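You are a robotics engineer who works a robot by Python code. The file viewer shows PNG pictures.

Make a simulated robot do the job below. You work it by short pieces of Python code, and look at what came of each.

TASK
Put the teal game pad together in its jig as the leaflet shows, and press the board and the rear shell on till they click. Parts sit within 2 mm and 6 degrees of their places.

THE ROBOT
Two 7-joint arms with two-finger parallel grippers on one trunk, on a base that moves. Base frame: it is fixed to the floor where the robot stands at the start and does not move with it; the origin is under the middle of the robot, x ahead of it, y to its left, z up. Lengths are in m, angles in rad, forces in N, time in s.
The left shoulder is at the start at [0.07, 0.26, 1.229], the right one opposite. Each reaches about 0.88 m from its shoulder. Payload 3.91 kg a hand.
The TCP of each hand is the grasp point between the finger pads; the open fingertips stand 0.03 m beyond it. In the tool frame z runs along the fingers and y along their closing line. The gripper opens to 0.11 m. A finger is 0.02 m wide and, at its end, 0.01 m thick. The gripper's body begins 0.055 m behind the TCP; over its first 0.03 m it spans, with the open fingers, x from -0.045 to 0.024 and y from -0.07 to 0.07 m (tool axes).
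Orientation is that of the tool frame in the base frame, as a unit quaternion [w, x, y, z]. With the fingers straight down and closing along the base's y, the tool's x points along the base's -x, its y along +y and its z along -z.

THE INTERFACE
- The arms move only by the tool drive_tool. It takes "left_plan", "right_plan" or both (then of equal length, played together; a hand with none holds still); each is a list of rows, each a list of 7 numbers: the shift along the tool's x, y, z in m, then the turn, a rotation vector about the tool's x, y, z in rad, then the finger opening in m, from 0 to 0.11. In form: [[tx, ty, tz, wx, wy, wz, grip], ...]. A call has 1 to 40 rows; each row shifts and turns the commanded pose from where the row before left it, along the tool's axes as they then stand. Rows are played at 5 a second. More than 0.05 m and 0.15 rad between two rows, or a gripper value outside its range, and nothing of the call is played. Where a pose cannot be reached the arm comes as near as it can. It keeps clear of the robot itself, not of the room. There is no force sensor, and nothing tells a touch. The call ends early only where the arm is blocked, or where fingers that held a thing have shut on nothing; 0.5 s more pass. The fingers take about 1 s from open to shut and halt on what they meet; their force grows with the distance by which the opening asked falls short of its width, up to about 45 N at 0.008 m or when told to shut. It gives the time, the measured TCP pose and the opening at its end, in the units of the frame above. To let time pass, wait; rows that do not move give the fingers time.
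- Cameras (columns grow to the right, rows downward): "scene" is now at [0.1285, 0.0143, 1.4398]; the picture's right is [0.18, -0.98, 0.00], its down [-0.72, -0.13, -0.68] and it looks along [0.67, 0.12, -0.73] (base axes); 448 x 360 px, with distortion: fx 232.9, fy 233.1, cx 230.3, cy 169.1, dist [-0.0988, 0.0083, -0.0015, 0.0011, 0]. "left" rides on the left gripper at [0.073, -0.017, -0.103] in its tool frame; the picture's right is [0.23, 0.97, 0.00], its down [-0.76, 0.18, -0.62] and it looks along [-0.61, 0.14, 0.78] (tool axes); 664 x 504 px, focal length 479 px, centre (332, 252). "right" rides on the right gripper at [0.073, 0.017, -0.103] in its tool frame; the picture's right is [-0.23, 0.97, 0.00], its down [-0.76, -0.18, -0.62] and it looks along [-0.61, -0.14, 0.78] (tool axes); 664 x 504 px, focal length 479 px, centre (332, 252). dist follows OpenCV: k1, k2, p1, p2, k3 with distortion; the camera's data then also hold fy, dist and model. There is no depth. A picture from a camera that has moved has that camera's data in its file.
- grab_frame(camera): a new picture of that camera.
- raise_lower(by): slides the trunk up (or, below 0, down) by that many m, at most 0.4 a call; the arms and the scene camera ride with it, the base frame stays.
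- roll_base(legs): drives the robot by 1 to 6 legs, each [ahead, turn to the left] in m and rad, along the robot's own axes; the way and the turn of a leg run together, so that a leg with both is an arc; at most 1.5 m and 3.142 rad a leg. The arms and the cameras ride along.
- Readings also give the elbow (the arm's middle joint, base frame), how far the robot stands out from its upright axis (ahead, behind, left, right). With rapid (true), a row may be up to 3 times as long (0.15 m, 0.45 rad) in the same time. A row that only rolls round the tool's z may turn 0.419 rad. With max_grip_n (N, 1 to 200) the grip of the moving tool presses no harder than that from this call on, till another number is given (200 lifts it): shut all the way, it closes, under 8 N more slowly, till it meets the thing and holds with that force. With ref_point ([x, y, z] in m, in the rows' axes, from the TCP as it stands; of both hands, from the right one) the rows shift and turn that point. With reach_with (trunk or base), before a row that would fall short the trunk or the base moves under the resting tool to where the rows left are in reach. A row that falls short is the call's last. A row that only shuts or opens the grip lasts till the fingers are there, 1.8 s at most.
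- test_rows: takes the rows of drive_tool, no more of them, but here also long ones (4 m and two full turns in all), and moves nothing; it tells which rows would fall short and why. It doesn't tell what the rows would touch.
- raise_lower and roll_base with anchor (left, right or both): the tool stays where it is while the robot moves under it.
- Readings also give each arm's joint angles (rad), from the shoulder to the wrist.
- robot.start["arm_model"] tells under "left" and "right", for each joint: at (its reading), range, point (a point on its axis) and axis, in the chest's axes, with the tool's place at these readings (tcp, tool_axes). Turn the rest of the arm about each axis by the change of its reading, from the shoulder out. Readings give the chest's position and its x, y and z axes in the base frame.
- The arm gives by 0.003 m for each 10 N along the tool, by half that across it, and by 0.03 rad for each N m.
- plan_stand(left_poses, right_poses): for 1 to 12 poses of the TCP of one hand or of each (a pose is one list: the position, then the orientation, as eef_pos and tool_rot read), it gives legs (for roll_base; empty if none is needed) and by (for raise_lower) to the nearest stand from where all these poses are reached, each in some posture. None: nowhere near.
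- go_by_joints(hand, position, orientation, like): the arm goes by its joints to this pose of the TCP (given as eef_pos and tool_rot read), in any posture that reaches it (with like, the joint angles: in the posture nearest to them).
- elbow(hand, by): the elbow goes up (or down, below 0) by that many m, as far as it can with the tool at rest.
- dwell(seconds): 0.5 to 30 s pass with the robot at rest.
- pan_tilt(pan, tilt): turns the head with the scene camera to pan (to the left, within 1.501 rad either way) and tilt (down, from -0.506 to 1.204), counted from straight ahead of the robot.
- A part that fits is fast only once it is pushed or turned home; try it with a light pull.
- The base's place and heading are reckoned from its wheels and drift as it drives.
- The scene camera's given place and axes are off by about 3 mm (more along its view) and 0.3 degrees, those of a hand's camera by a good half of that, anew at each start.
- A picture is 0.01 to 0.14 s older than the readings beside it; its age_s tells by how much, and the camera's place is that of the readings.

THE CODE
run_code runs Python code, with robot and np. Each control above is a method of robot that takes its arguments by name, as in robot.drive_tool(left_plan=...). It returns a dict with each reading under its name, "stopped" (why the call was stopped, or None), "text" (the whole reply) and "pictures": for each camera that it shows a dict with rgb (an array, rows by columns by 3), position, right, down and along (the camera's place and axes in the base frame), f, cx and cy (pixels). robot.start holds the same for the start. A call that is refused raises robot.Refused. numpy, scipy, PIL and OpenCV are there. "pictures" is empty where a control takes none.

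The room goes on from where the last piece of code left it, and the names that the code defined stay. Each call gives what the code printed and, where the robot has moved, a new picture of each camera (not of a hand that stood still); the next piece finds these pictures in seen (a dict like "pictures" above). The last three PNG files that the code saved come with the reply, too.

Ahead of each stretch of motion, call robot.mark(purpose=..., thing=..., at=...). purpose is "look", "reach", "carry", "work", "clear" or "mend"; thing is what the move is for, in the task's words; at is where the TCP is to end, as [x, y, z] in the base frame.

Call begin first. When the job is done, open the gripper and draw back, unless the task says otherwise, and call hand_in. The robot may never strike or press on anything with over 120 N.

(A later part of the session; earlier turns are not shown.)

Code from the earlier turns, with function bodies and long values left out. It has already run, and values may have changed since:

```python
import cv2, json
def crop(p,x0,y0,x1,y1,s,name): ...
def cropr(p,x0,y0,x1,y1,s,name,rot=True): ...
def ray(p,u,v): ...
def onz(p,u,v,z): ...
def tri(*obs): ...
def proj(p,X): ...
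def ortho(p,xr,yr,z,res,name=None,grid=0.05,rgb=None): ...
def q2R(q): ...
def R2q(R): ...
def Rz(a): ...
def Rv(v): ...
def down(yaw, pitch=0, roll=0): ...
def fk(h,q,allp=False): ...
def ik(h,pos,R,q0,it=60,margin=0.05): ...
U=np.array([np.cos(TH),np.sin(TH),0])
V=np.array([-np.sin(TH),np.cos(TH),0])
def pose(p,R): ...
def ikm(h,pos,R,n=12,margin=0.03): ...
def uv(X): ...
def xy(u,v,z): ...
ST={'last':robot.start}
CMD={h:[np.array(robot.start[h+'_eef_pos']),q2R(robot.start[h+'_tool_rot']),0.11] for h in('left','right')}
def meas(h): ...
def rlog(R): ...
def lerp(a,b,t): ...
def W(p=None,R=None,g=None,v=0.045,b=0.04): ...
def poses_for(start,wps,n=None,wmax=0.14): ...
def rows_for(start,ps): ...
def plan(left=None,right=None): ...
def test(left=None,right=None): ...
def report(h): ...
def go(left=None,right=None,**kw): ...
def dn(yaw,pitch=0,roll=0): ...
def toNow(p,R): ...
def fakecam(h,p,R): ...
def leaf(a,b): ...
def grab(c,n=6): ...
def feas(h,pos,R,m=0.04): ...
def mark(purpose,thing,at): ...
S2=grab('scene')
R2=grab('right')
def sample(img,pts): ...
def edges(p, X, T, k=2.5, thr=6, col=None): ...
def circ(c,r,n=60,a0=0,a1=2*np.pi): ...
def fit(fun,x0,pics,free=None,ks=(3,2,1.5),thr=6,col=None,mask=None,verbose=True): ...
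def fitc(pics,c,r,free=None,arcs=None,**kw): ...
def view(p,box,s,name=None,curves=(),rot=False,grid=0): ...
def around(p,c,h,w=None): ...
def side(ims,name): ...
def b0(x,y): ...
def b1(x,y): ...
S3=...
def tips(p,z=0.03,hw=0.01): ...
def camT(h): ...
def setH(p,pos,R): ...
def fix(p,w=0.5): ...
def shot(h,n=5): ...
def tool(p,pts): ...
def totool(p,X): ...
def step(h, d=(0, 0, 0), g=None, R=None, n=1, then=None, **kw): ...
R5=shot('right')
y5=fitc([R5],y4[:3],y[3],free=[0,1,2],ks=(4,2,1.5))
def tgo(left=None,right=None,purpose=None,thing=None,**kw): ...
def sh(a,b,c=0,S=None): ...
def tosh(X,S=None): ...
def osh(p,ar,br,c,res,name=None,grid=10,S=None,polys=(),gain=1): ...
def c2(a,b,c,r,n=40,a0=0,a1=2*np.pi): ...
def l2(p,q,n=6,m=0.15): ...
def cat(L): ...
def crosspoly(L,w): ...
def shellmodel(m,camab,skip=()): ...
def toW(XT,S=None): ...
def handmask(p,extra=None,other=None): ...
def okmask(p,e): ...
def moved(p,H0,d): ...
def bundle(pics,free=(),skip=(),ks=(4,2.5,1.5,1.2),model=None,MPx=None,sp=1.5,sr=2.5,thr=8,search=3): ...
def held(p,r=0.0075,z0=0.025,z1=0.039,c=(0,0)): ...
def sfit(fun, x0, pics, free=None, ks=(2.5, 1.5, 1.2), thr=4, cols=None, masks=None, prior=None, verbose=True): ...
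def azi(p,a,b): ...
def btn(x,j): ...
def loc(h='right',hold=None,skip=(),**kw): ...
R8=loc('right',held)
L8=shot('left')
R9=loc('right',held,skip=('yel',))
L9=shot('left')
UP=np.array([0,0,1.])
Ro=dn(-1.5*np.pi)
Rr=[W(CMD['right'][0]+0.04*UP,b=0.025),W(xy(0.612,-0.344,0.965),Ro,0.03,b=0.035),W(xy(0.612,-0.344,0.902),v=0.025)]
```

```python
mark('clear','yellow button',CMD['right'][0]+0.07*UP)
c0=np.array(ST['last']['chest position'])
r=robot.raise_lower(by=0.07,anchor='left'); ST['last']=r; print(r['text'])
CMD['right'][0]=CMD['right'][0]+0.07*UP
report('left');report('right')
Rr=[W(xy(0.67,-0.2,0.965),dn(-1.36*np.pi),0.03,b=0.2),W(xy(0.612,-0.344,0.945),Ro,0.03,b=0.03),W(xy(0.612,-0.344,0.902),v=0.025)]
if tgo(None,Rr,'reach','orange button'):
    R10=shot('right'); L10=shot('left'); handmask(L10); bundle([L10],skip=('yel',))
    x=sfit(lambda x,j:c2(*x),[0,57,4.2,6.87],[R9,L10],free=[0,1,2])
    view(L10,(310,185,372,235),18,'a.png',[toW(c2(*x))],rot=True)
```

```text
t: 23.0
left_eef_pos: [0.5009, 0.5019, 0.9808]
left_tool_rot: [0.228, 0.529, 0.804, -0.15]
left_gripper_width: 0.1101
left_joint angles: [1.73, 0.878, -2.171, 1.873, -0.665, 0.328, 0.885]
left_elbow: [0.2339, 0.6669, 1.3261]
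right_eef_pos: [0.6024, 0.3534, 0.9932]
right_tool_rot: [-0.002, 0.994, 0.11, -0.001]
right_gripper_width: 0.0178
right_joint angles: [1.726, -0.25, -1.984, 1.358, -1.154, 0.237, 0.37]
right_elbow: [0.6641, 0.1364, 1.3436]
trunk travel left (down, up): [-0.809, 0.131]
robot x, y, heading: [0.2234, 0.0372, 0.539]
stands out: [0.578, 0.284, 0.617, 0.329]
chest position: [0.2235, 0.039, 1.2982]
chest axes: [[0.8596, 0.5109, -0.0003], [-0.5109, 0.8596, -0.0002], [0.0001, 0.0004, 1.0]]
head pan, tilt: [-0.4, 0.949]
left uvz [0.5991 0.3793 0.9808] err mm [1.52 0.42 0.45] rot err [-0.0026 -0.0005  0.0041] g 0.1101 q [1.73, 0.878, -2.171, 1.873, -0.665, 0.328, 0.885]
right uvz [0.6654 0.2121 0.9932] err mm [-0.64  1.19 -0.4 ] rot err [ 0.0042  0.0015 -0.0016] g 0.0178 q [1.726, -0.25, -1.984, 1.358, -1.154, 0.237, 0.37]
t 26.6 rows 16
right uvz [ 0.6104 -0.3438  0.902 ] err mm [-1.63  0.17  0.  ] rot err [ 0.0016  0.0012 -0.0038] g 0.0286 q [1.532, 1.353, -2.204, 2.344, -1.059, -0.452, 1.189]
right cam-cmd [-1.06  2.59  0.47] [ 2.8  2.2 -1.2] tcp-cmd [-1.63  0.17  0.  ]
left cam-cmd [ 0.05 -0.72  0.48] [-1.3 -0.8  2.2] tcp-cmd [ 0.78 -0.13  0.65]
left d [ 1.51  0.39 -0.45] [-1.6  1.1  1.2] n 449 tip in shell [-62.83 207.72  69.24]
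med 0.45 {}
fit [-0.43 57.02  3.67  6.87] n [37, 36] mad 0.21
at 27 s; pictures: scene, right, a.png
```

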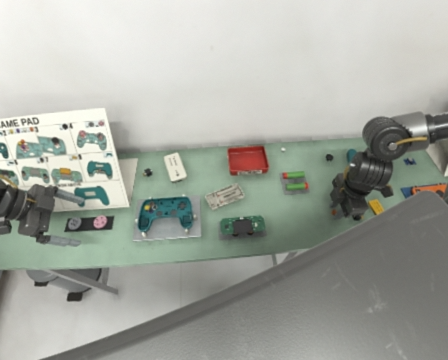

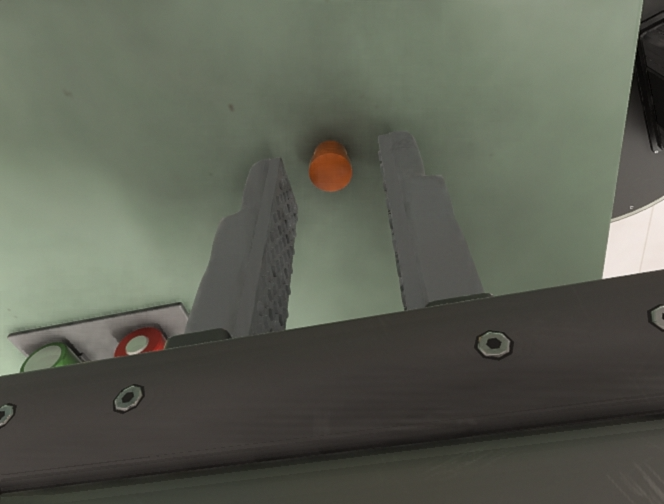

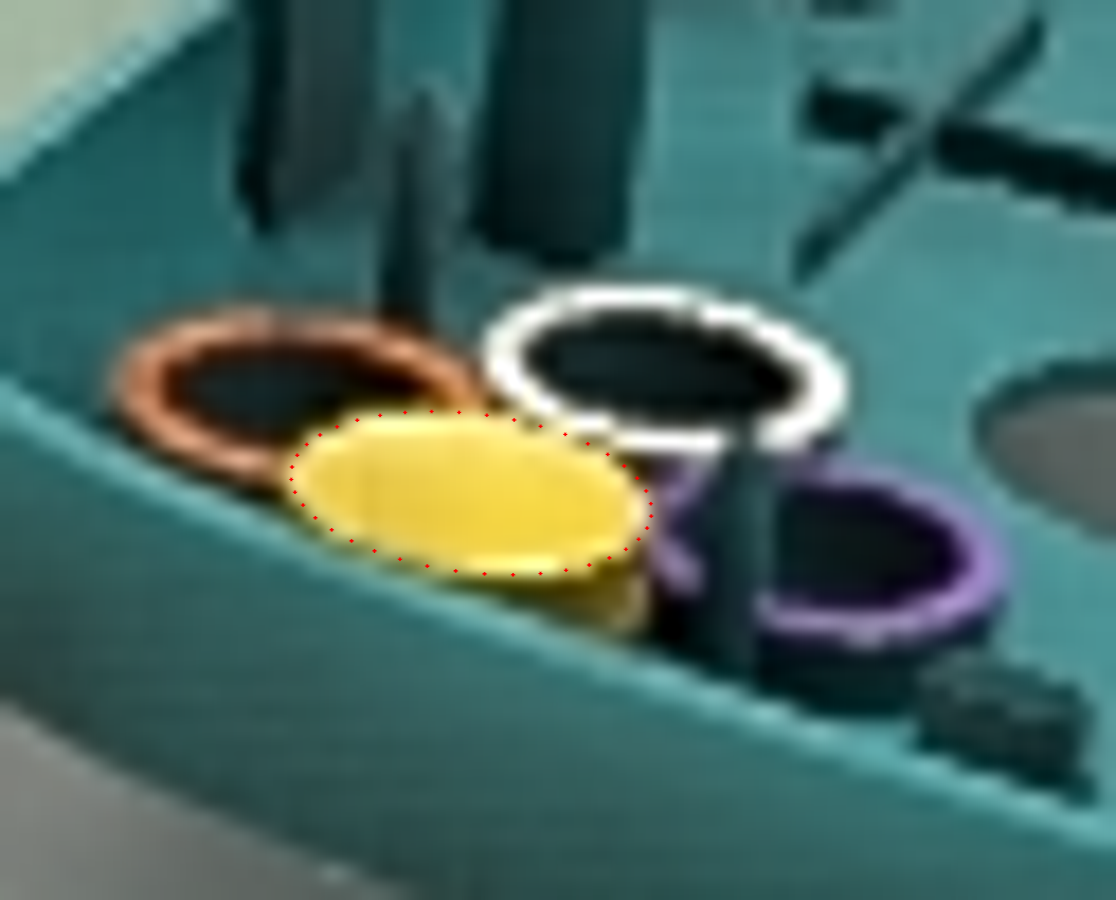

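```python
def findbtn(p,px,z=0.8718):
    c=uv(onz(p,*px,z)); a=fitc([p],c,0.00687,free=[0,1,2],ks=(3,2,1.5),thr=3); b=fitc([p],uv(onz(p,*proj(p,xy(*a[:3])),z)),0.00687,free=[0,1],ks=(1.5,),thr=3)
    print('tool',totool(p,xy(*a[:3]))*1000,totool(p,xy(*b[:3]))*1000); return (a[:3]+b[:3])/2
c=findbtn(R10,(330,172))
d=c-uv(tool(R10,[0,0,0.026])[0]); print(d)
if np.linalg.norm(d)<0.007:
    step('right',d,n=2,then=0.0,max_grip_n=12); R11=shot('right')
    side([view(R10,(290,115,380,210),8,None,[circ(c,0.00687)]),view(R11,(290,115,380,210),8,None,[tool(R11,totool(R5,circ(y5[:3],y5[3])[0]))])],'a.png')
```

```text
fit [ 612.2  -342.95  871.24    6.87] n 58 mad px 0.11
fit [ 612.14 -343.25  871.8     6.87] n 59 mad px 0.18
tool [ 0.3898 -1.601  30.9869] [ 0.687  -1.5345 30.4303]
[ 0.0016 -0.0005 -0.0047]
t 28.9
right uvz [ 0.6139 -0.3428  0.8986] err mm [0.33 1.75 1.31] rot err [ 0.0016  0.0012 -0.0038] g 0.0131 q [1.518, 1.347, -2.203, 2.325, -1.042, -0.454, 1.173]
right cam-cmd [-0.1   1.51  1.27] [ 2.3  0.9 -0.8] tcp-cmd [0.33 1.75 1.31]
at 29 s; pictures: scene, right, a.png
```

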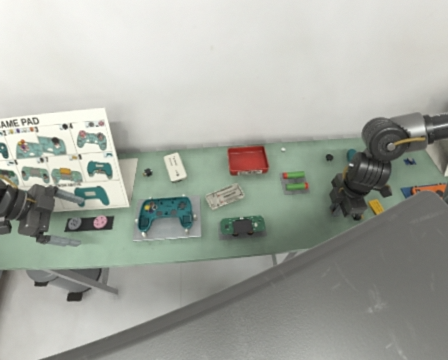

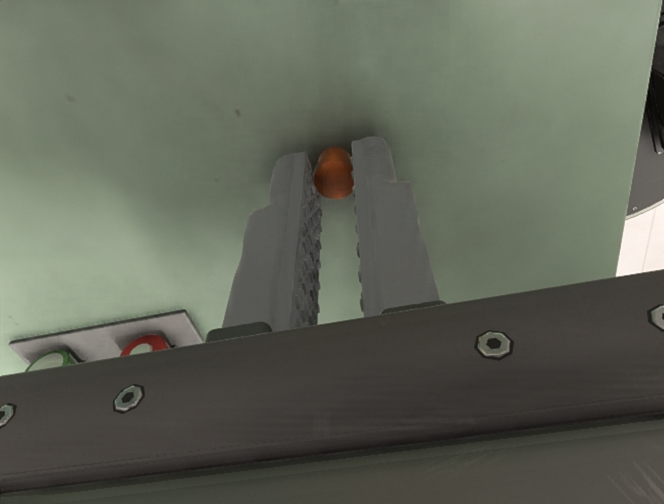

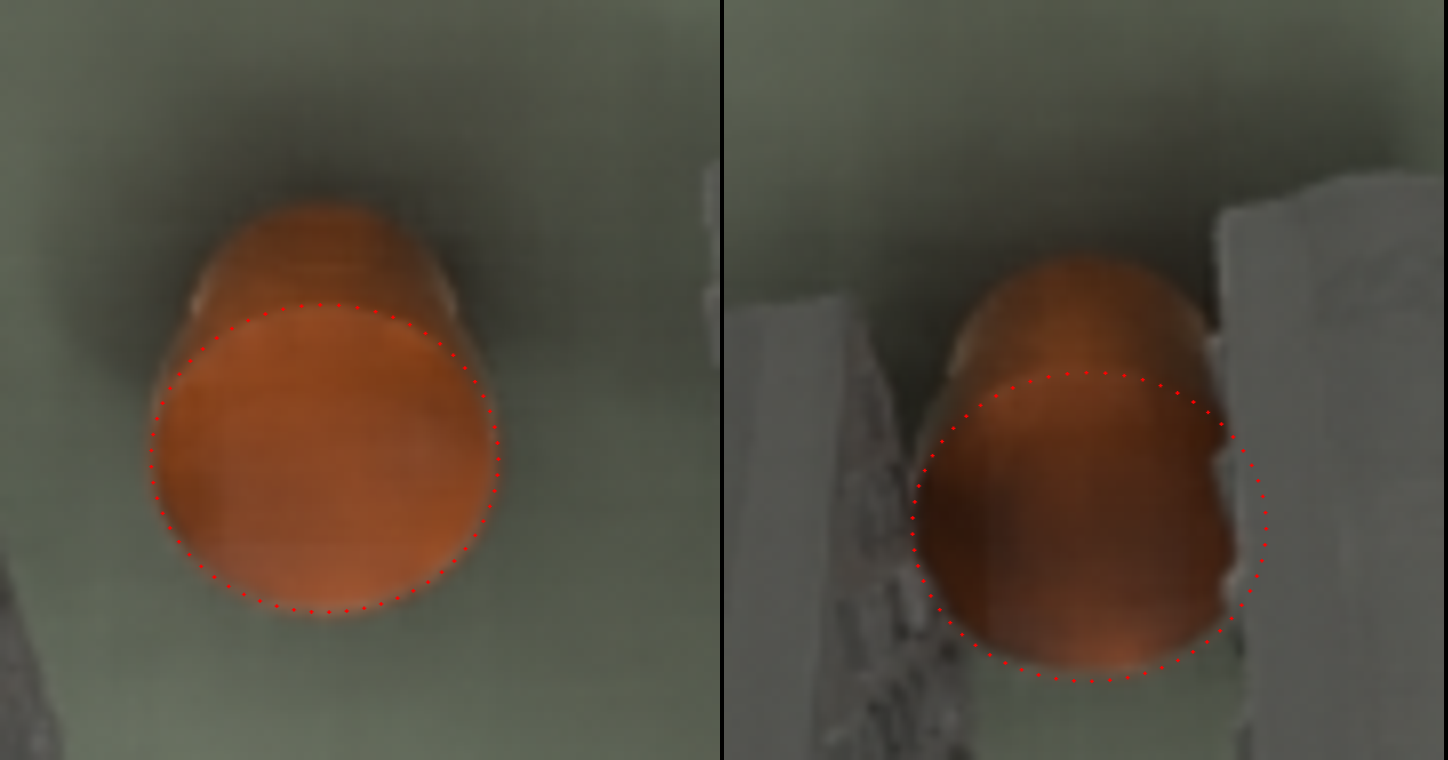

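```python
BIAS={'right':xy(0.0003,0.0022,0.0005),'left':xy(0.0015,0,0)}
tg=sh(11,46,44.5)-BIAS['right']
Rr=[W(xy(0.614,-0.344,0.945),b=0.03,v=0.035),W(xy(0.67,-0.2,0.965),b=0.2),W(tg+0.035*UP,b=0.03),W(tg,v=0.02)]
def fitheld(Rp,Lp,ab,useL=True):
    t=azi(Rp,*ab); tl=azi(Lp,*ab)
    def f(x,j):
        if j==0: return cat([c2(x[0],x[1],x[2],6.87,20,t-0.7,t+1.3),c2(x[0],x[1],x[2],6.87,25,t+1.9,t+np.pi+0.8),c2(x[3],x[4],x[2]-11.5,5.55,25,t-1.0,t+1.4)])
        return c2(x[3],x[4],x[2]-11.5,5.5,24,tl-1.7,tl+1.7)
    return f
if tgo(None,Rr,'carry','orange button'):
    R12=loc('right',held,skip=('yel',)); L12=shot('left'); handmask(L12,[held(R12)],R12); bundle([L12],skip=('yel',))
    f=fitheld(R12,L12,(11,46)); c=tosh(tool(R12,[0,0,0.0265])[0])
    x=sfit(f,[*c,c[0],c[1]],[R12],prior=lambda z:(z[3:5]-z[:2])*3)
    side([view(R12,(290,105,390,210),8,None,[toW(f(x,0))]),view(L12,(330,200,382,245),18,None,[toW(f(x,1)),toW(c2(*x[:3],6.87)),tips(R12,hw=0.0098)],rot=True)],'a.png')
```

```text
t 32.8 rows 17
right uvz [0.6767 0.2017 0.9302] err mm [-0.44  1.67  0.5 ] rot err [ 0.0003  0.0028 -0.0038] g 0.013 q [1.569, -0.23, -2.0, 1.265, -1.155, 0.126, 1.84]
right cam-cmd [-0.46  2.15  1.66] [-1.  4. -2.] tcp-cmd [-0.44  1.67  0.5 ]
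right d [ 0.25  0.45 -1.09] [4.1 0.  1.5] n 193 tip in shell [10.4  46.27 13.99]
med 0.34 {}
left cam-cmd [0.03 0.06 0.27] [-2.1 -0.9  2.2] tcp-cmd [-0.15  0.28  0.25]
left d [ 1.78  0.42 -0.24] [-2.3  0.8  1.8] n 289 tip in shell [-63.01 208.32  69.16]
med 0.38 {}
fit [10.46 45.93 18.45 10.41 46.  ] n [64] mad 0.12
at 33 s; pictures: scene, right, a.png
```

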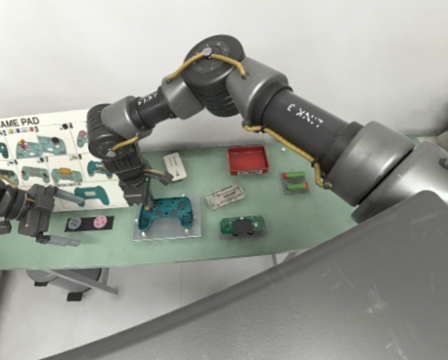

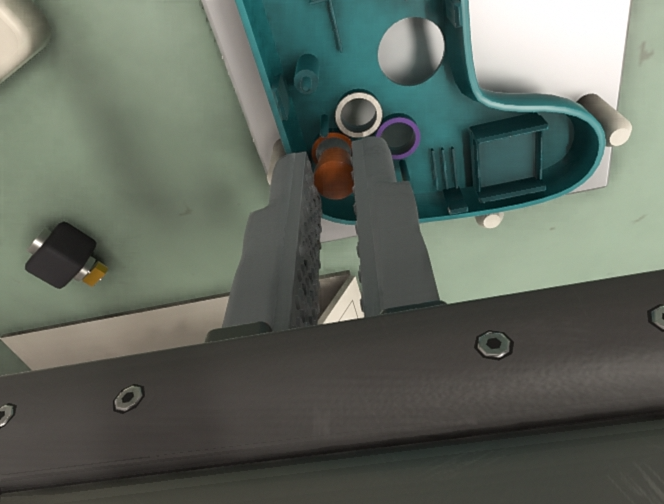

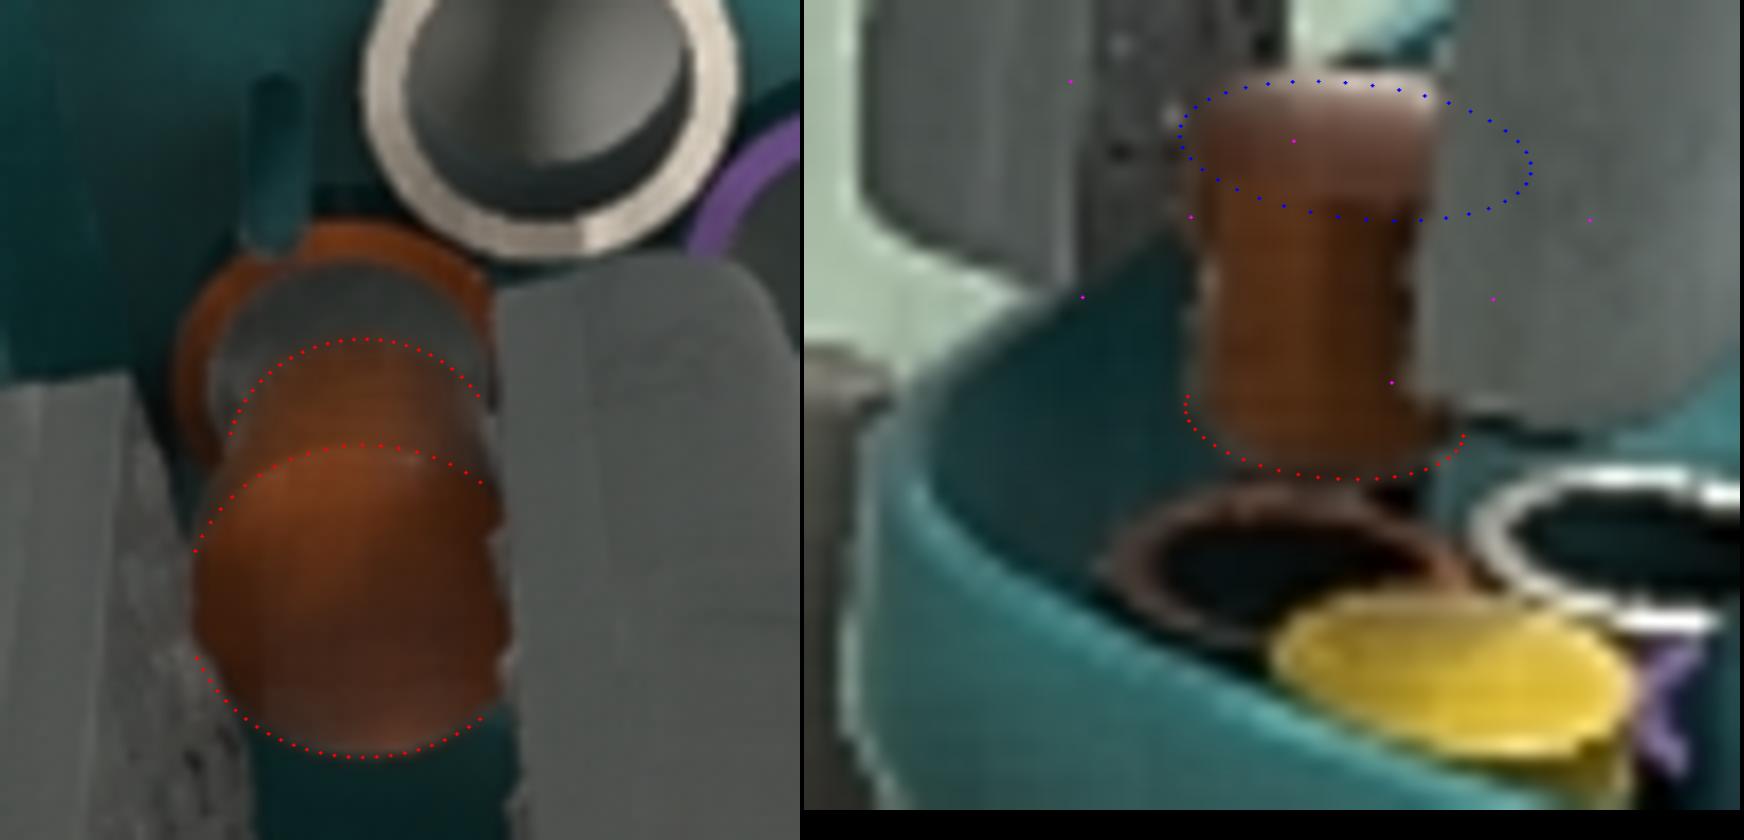

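```python
def chk(ab,skip,zt=0.026,cx=0,boxL=(325,190,382,245)):
    Rp=loc('right',held,skip=skip); Lp=shot('left'); handmask(Lp,[held(Rp)],Rp); bundle([Lp],skip=skip)
    f=fitheld(Rp,Lp,ab); c=tosh(tool(Rp,[cx,0,zt])[0])
    x=sfit(f,[*c,c[0],c[1]],[Rp],prior=lambda z:(z[3:5]-z[:2])*3,ks=(1.5,1.2))
    side([view(Rp,(290,100,390,210),8,None,[toW(f(x,0))]),view(Lp,boxL,16,None,[toW(f(x,1)),toW(c2(*x[:3],6.87)),tips(Rp,hw=0.0098)],rot=True)],'a.png')
    return Rp,Lp,x
step('right',(0.0006,0.0002,-0.0058),n=2)
R13,L13,x=chk((11,46),('yel',),0.0256)
```

```text
t 33.7
right uvz [0.6776 0.2023 0.9239] err mm [-0.18  2.09  0.  ] rot err [ 0.0003  0.0028 -0.0038] g 0.013 q [1.557, -0.234, -2.007, 1.253, -1.15, 0.122, 1.831]
right cam-cmd [1.27 1.79 0.75] [ 1.3  2.2 -1.7] tcp-cmd [-0.18  2.09  0.  ]
right d [-0.38  0.67  0.24] [5.  0.5 1.8] n 168 tip in shell [11.38 46.78  8.82]
med 0.34 {}
left cam-cmd [ 0.24 -0.28  0.21] [-1.8 -0.4  2.2] tcp-cmd [ 0.08 -0.08  0.15]
left d [ 1.64  0.48 -0.39] [-2.5  1.3  2.2] n 239 tip in shell [-62.95 208.04  68.94]
med 0.38 {}
fit [11.48 46.44 13.24 11.44 46.59] n [65] mad 0.12
at 34 s; pictures: scene, right, a.png
```

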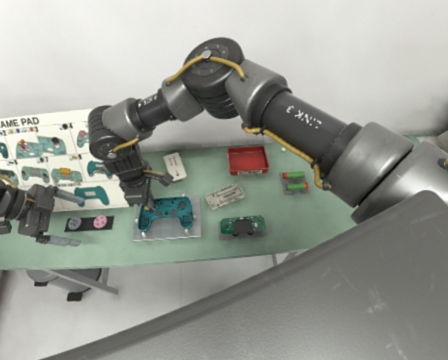

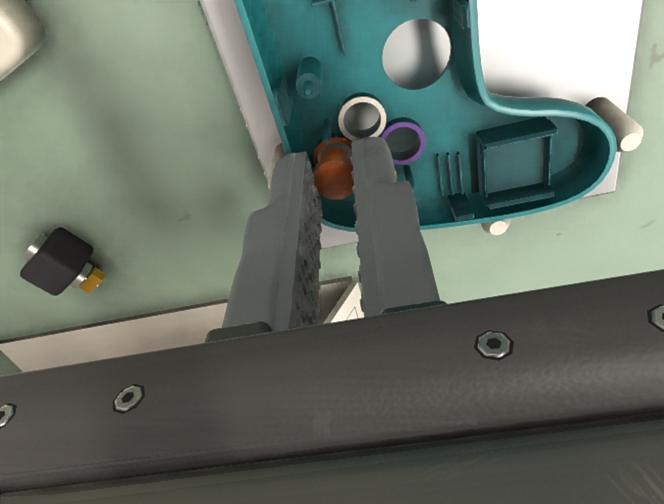

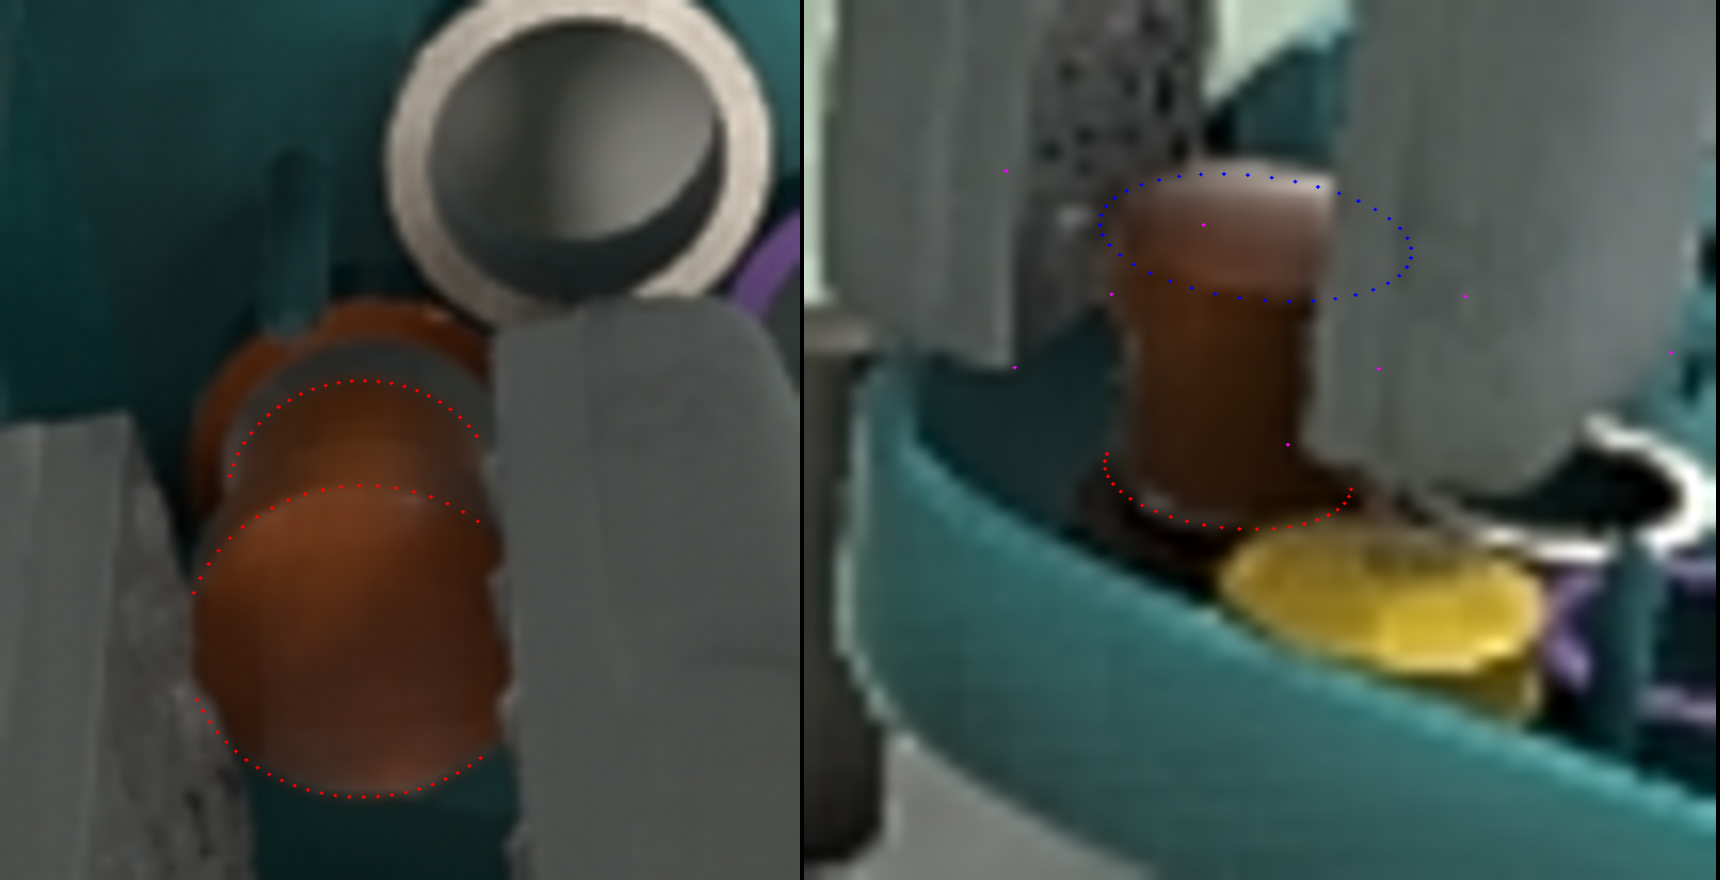

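```python
step('right',(-0.0003,-0.0003,-0.0009),n=2,then=0.0175)
R14=loc('right',held,skip=('yel','ora')); L14=shot('left'); setH(L14,*L13['H'])
side([view(R14,(290,105,390,210),8,None,[toW(c2(11,46,3.7,6.87))]),view(L14,(325,190,382,245),16,None,[toW(c2(11,46,3.7,6.87))],rot=True)],'a.png')
for p in (S2,S3): print('white',uv(onz(p,287.4,135.6,0.868)),'purple',uv(onz(p,411,131.6,0.866)),'yel',uv(onz(p,336.6,166.6,0.867)),'dpad',uv(onz(p,336.7,144.5,0.866)))
print('edge',uv(onz(R2,526,0,0.8595)),uv(onz(R2,465,300,0.8595)),uv(onz(S2,287,129,0.8595)),uv(onz(S2,411,124.7,0.8595)))
view(S3,(270,100,448,200),8,'b.png',grid=10)
```

```text
t 34.5
right uvz [0.6768 0.2019 0.9232] err mm [-0.68  2.06  0.2 ] rot err [ 0.0003  0.0028 -0.0038] g 0.0181 q [1.555, -0.234, -2.009, 1.25, -1.148, 0.12, 1.831]
right cam-cmd [-0.22  2.1   1.96] [ 1.5  2.7 -3.1] tcp-cmd [-0.68  2.06  0.2 ]
right d [ 0.38  0.59 -0.85] [ 0.5  0.2 -2. ] n 119 tip in shell [10.84 46.41  7.53]
med 0.38 {}
left cam-cmd [ 0.14 -0.26  0.22] [-1.8 -0.5  2.2] tcp-cmd [ 0.08 -0.08  0.25]
white [ 0.8686 -0.2388  0.868 ] purple [ 0.8591 -0.7036  0.866 ] yel [ 0.7303 -0.3618  0.867 ] dpad [ 0.8186 -0.3951  0.866 ]
white [ 0.8678 -0.2384  0.868 ] purple [ 0.8583 -0.7027  0.866 ] yel [ 0.7297 -0.3613  0.867 ] dpad [ 0.8179 -0.3946  0.866 ]
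edge [ 0.9114 -0.3594  0.8595] [ 0.9139 -0.6443  0.8595] [ 0.9075 -0.2483  0.8595] [ 0.8999 -0.7332  0.8595]
at 35 s; pictures: scene, right, a.png, b.png
```

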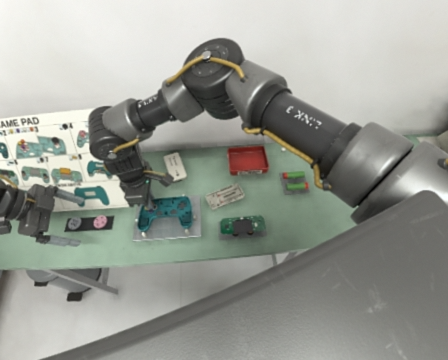

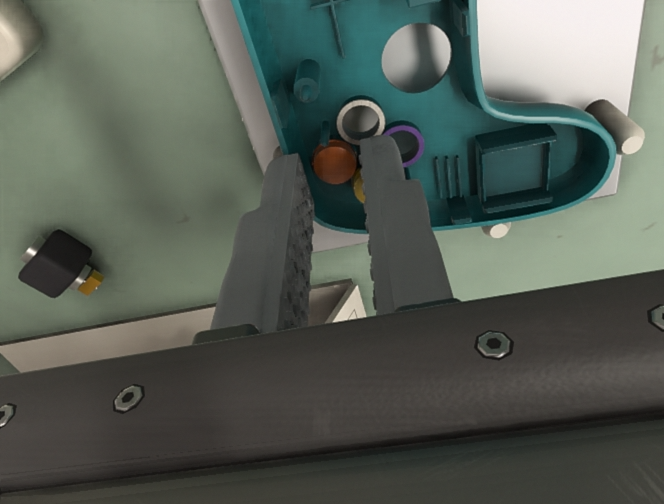

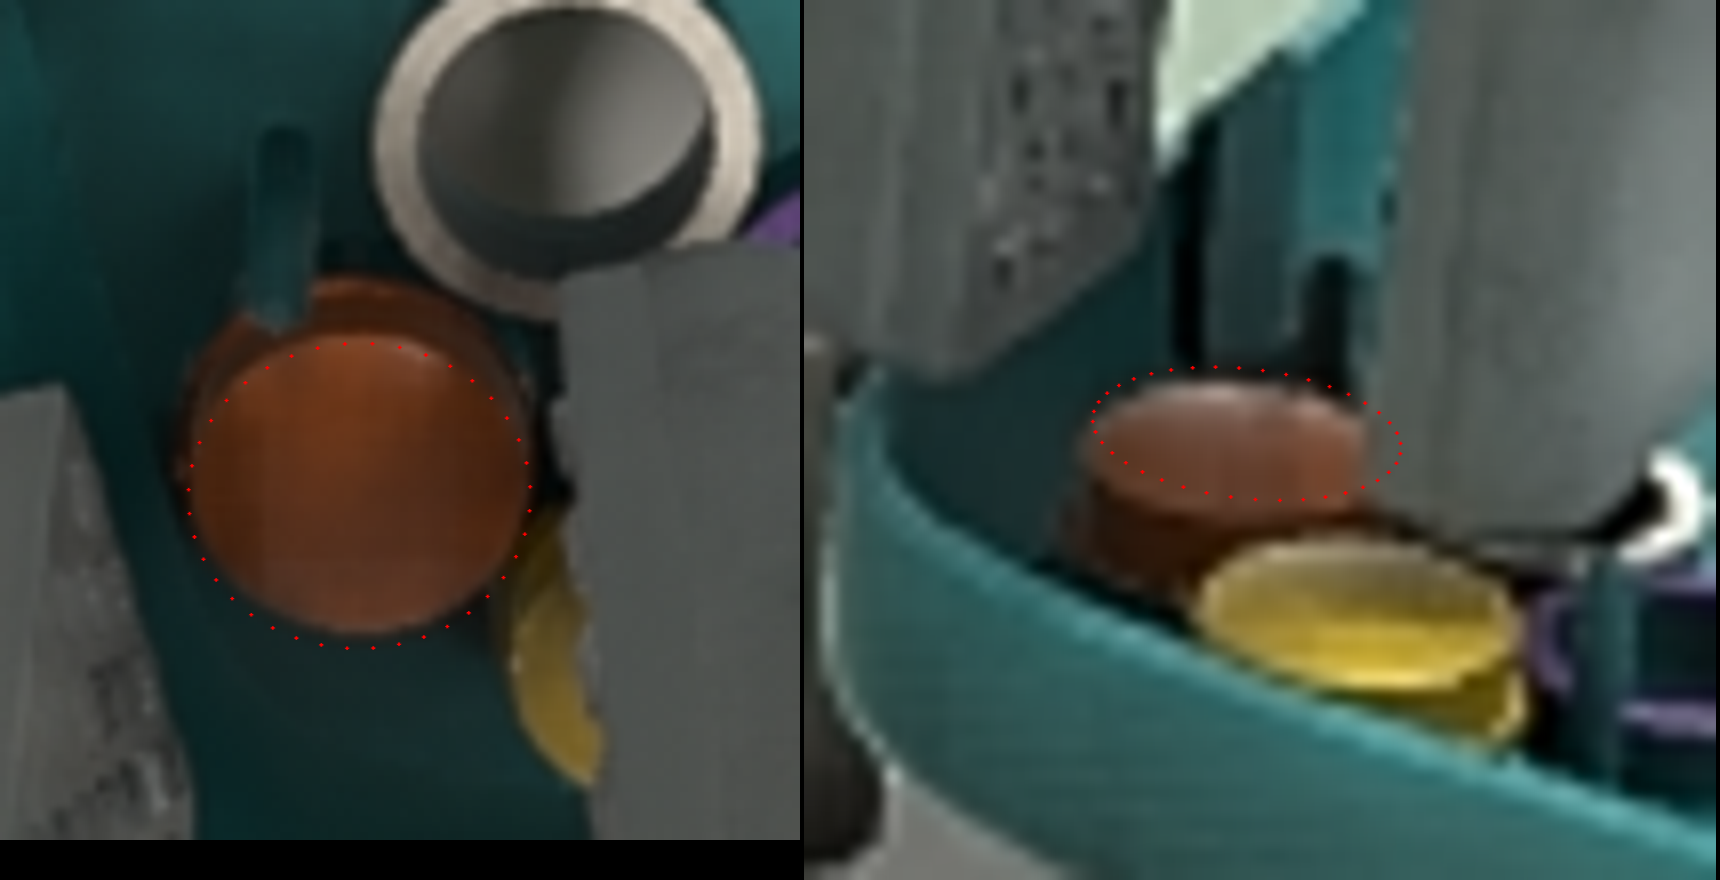

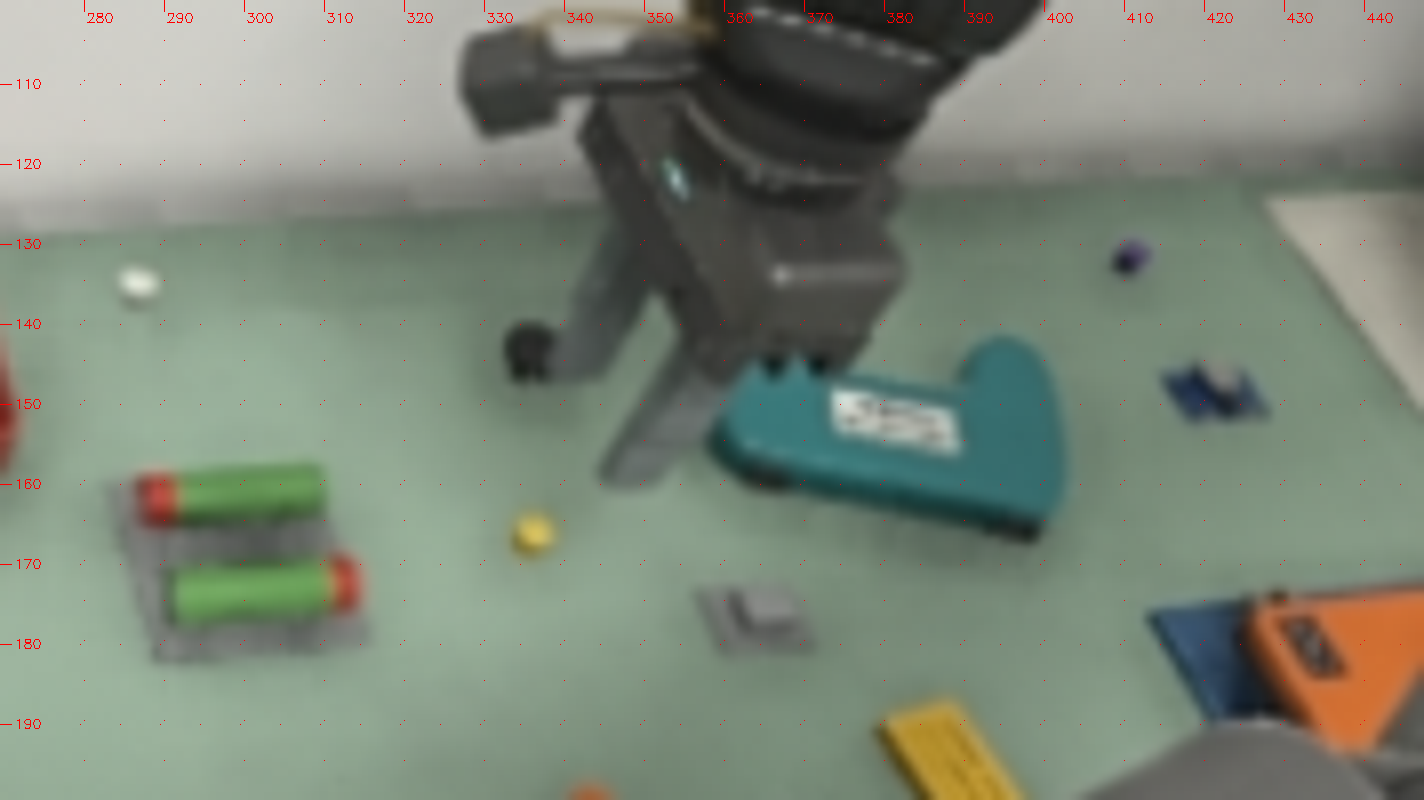

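```python
from scipy.interpolate import splprep,splev
half=[(24,0),(24,25),(24,50),(23.5,57),(20.5,63.5),(15,68.3),(8,71),(0,72.8),(-10,74.3),(-20,75.5),(-35,76.6),(-50,77),(-60,75.8),(-67,72.3),(-71.3,66.5),(-72.8,59.5),(-71,52.5),(-66,47.5),(-60,44.8),(-50,42),(-42,39.5),(-36.5,35.5),(-34.3,29),(-33.9,15),(-33.9,0)]
pp=np.array(half+[(a,-b) for a,b in half[-2::-1]],float)
tck,_=splprep(pp.T,s=0,per=1); RIM=np.array(splev(np.linspace(0,1,1500),tck)).T
HR=0.25; HM=np.full((640,800),-4.0,np.float32)
def hp(a,b): return (int(round((b+100)/HR)),int(round((a+110)/HR)))
def hcirc(a,b,r,z):
    t=np.full_like(HM,-99); cv2.circle(t,hp(a,b),int(round(r/HR)),z,-1); np.maximum(HM,t,out=HM)
def hbox(a0,a1,b0,b1,z):
    t=np.full_like(HM,-99); cv2.rectangle(t,hp(a0,b0),hp(a1,b1),z,-1); np.maximum(HM,t,out=HM)
cv2.polylines(HM,[np.array([hp(*p) for p in RIM],np.int32)],True,8.0,7)
for s in (1,-1):
    hcirc(12,17*s,3.5,10.9);hcirc(12,17*s,1.5,16.3); hbox(20.5,23,16.5*s,27*s,11); hcirc(30.4,50*s,5,5); hbox(-32,-22,72*s,75*s,11)
for a,b in ((11.3,34.7),(-11.3,57.3),(11.3,-57.3),(-11.3,-34.7)): hcirc(a,b,1.2,9.3)
hbox(-25,-16,-3,3,10.9)
hcirc(0,57,7,3.7);hcirc(11,46,7,3.7)
def fingerpts(g0,g1,m=0.5):
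    L=[]
    for s in (1,-1):
        for x in np.arange(-10-m,10.01+m,0.5):
            for y in np.arange(g0/2-m,g1/2+10.6+m,0.5): L.append((x,s*y,30))
            for y in np.arange(g1/2+10.6,g1/2+18+m,1): L.append((x,s*y,14))
        for x in (-10-m,10+m):
            for z in np.arange(14,30,1.):
                for y in np.arange(g0/2-m,g1/2+10.6+m,1): L.append((x,s*y,z))
    return np.array(L)
def lowest(ab,pt,yaw,pitch,g0,g1,roll=0):
    # lowest shell height c for the tool point pt (mm) when it stands over ab
    X=(fingerpts(g0,g1)-pt)@down(yaw,pitch,roll).T
    i=np.round((X[:,0]+ab[0]+110)/HR).astype(int);j=np.round((X[:,1]+ab[1]+100)/HR).astype(int)
    return float((HM[np.clip(i,0,639),np.clip(j,0,799)]-X[:,2]).max())
for name,ab,pit in (('white',(0,35),0.22),('purple',(-11,46),0.3)):
  for cx in (0,4):
    print(name,cx,[(int(d),round(lowest(ab,np.array([cx,0,26]),np.radians(d),pit,13,17.5),1)) for d in range(30,271,15)])
```

```text
white 0 [(30, 15.2), (45, 16.5), (60, 22.5), (75, 13.0), (90, 13.6), (105, 14.4), (120, 14.9), (135, 15.5), (150, 15.5), (165, 9.9), (180, 17.6), (195, 22.2), (210, 15.9), (225, 15.4), (240, 18.6), (255, 14.2), (270, 13.5)]
white 4 [(30, 15.2), (45, 16.2), (60, 12.4), (75, 13.0), (90, 13.6), (105, 14.4), (120, 14.6), (135, 9.0), (150, 9.0), (165, 9.0), (180, 9.0), (195, 16.7), (210, 15.9), (225, 14.7), (240, 18.6), (255, 17.5), (270, 13.5)]
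purple 0 [(30, 12.1), (45, 11.5), (60, 10.9), (75, 8.1), (90, 9.9), (105, 10.6), (120, 10.8), (135, 11.3), (150, 12.1), (165, 12.8), (180, 13.7), (195, 14.6), (210, 15.5), (225, 16.2), (240, 16.2), (255, 10.6), (270, 10.6)]
purple 4 [(30, 12.1), (45, 11.5), (60, 10.9), (75, 8.1), (90, 9.4), (105, 9.4), (120, 10.8), (135, 11.3), (150, 12.1), (165, 12.8), (180, 13.7), (195, 14.6), (210, 15.0), (225, 10.3), (240, 9.4), (255, 9.4), (270, 9.4)]
at 35 s; pictures: none, as the robot has not moved
```

```python
def boxpts(x,y,z,n=7): return np.array([(a,b,c) for a in np.linspace(*x,n) for b in np.linspace(*y,n) for c in np.linspace(*z,4)])
HB=np.vstack([boxpts((-.045,.024),(-.07,.07),(-.055,-.085)),boxpts((-.05,.03),(-.07,.07),(-.085,-.12)),boxpts((.03,.1),(-.045,.045),(-.08,-.14)),
   [(0.055*np.cos(t),0.055*np.sin(t),z) for t in np.linspace(0,6.28,24) for z in np.linspace(-.12,-.25,10)]])
def handpts(p,R,g): return p+np.vstack([HB,boxpts((-.01,.01),(-g/2-.011,g/2+.011),(.03,.0),3),boxpts((-.012,.012),(-g/2-.022,g/2+.022),(.012,-.055),3)])@R.T
def clear(ps):
    w=l=l2_=t=9
    for p,R,g in ps:
        X=handpts(p,R,g); u=X@U;v=X@V;z=X[:,2]
        w=min(w,(0.912-u).min()); t=min(t,z.min()-0.8595)
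        front=-(u-0.682)*0.855+(z-0.86)*0.518
        l=min(l,np.maximum(np.maximum(front,0.275-v),z-1.135).min()); l2_=min(l2_,np.maximum(np.maximum(front,v+0.765),z-1.135).min())
    return 'wall %.3f leaflet %.3f other leaflet %.3f table %.3f'%(w,l,l2_,t),min(w,l,l2_)
def tgo(left=None,right=None,purpose=None,thing=None,minc=0.012,dry=False,**kw):
    ps,pl=plan(left,right); t=robot.test_rows(**pl)['text']; ok='every row is in reach' in t
    for h in ps:
        s,c=clear(ps[h]); print(h,s); ok&=c>minc
    if not ok or dry: print('NOT MOVED:',len(list(ps.values())[0]),t); return None
    if purpose: mark(purpose,thing,ps['right' if right else 'left'][-1][0])
    return go(left,right,**kw)
Rw=dn(0.05,0.22); gp=np.array([0.004,0,0.026])
tg=xy(0.868,-0.241,0.8718+0.008)-Rw@gp
Rr=[W(CMD['right'][0]+0.04*UP,b=0.025),W(tg-0.05*Rw[:,2]-0.02*U,Rw,0.034,b=0.035),W(tg,v=0.025)]
if tgo(None,Rr,'reach','white button'):
    R15=shot('right'); L15=shot('left'); handmask(L15); bundle([L15],skip=('yel','ora'))
    view(L15,(310,185,372,235),18,'a.png',[toW(c2(0,57,3.4,6.87)),toW(c2(11,46,3.4,6.87))],rot=True)
```

```text
right wall 0.010 leaflet 0.029 other leaflet 0.451 table 0.015
NOT MOVED: 16 every row is in reach
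at 35 s; pictures: scene
```

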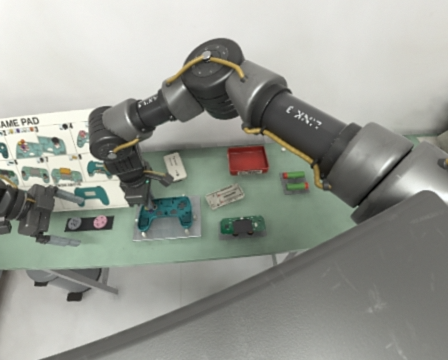

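```python
print([(int(d),round(lowest((0,35),np.array([4,0,26.2]),np.radians(d),0.28,13,17.5),1)) for d in range(120,201,10)])
Rw=dn(0.0,0.28); gp=np.array([0.004,0,0.0262])
tg=xy(0.868,-0.241,0.8718+0.008)-Rw@gp
Rr=[W(CMD['right'][0]+0.04*UP,b=0.025),W(tg-0.05*Rw[:,2]-0.02*U,Rw,0.034,b=0.035),W(tg,v=0.025)]
if tgo(None,Rr,'reach','white button'):
    R15=shot('right'); L15=shot('left'); handmask(L15); bundle([L15],skip=('yel','ora'))
    view(L15,(310,185,372,235),18,'a.png',[toW(c2(0,57,3.4,6.87)),toW(c2(11,46,3.4,6.87))],rot=True)
```

```text
[(120, 14.7), (130, 10.9), (140, 9.1), (150, 9.1), (160, 9.1), (170, 9.2), (180, 9.1), (190, 15.4), (200, 16.3)]
right wall 0.019 leaflet 0.030 other leaflet 0.454 table 0.015
t 38.1 rows 16
right uvz [ 0.865  -0.2388  0.9044] err mm [ 0.44  2.17 -1.69] rot err [ 0.0034  0.001  -0.0009] g 0.0325 q [1.494, 0.918, -1.969, 1.71, -0.983, -0.354, 2.632]
right cam-cmd [ 0.62  1.38 -0.81] [ 2.7  0.6 -0.6] tcp-cmd [ 0.44  2.17 -1.69]
left cam-cmd [ 0.35 -0.69  0.36] [-1.3 -0.5  2.2] tcp-cmd [ 1.55 -0.82  1.85]
left d [ 0.85  0.19 -1.14] [-1.7  1.5  2.7] n 392 tip in shell [-62.95 207.19  69.09]
med 0.44 {}
at 38 s; pictures: scene, right, a.png
```

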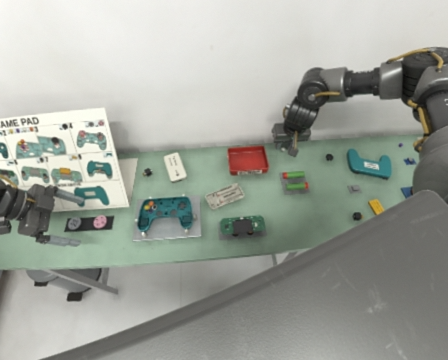

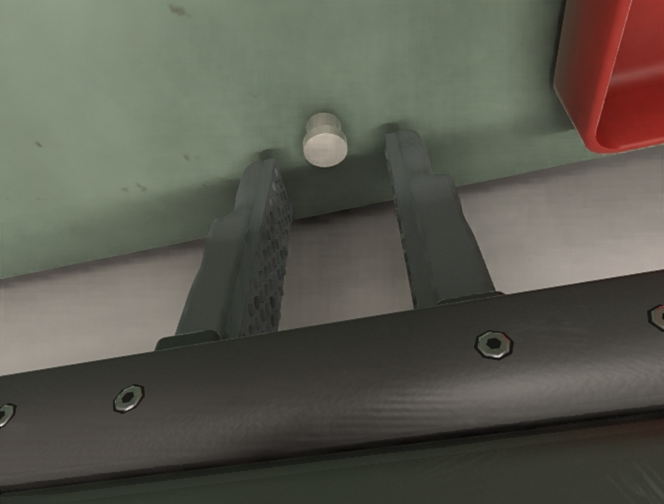

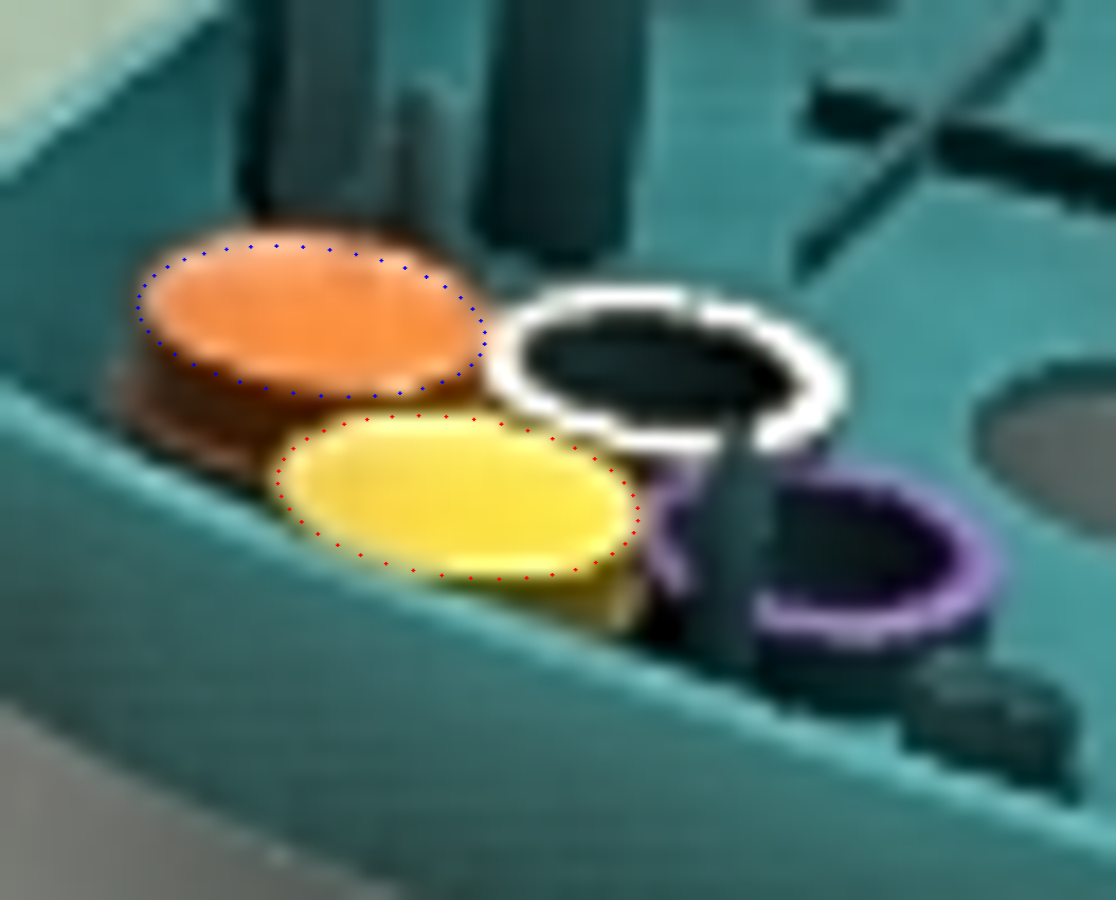

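```python
c=findbtn(R15,(325.5,150))
d=c-uv(tool(R15,gp)[0]); print(d)
if np.linalg.norm(d)<0.012:
    step('right',d,n=2,then=0.0,max_grip_n=12); R16=shot('right')
    side([view(R15,(290,100,380,200),8,None,[circ(c,0.00687)]),view(R16,(290,100,380,200),8,None,[circ(uv(tool(R16,gp)[0]),0.00687)])],'a.png')
```

```text
fit [ 866.88 -240.66  871.6     6.87] n 59 mad px 0.10
fit [ 866.7  -240.62  871.8     6.87] n 59 mad px 0.10
tool [ 7.4826 -1.5296 32.4233] [ 7.5981 -1.4974 32.1862]
[-0.0017 -0.0015 -0.0068]
t 40.8
right uvz [ 0.8622 -0.2406  0.8988] err mm [-0.71  1.85 -0.44] rot err [ 0.0034  0.001  -0.0009] g 0.0124 q [1.477, 0.92, -1.969, 1.707, -0.969, -0.361, 2.623]
right cam-cmd [ 0.86  0.65 -0.95] [ 1.1  1.8 -1.1] tcp-cmd [-0.71  1.85 -0.44]
at 41 s; pictures: scene, right, a.png
```

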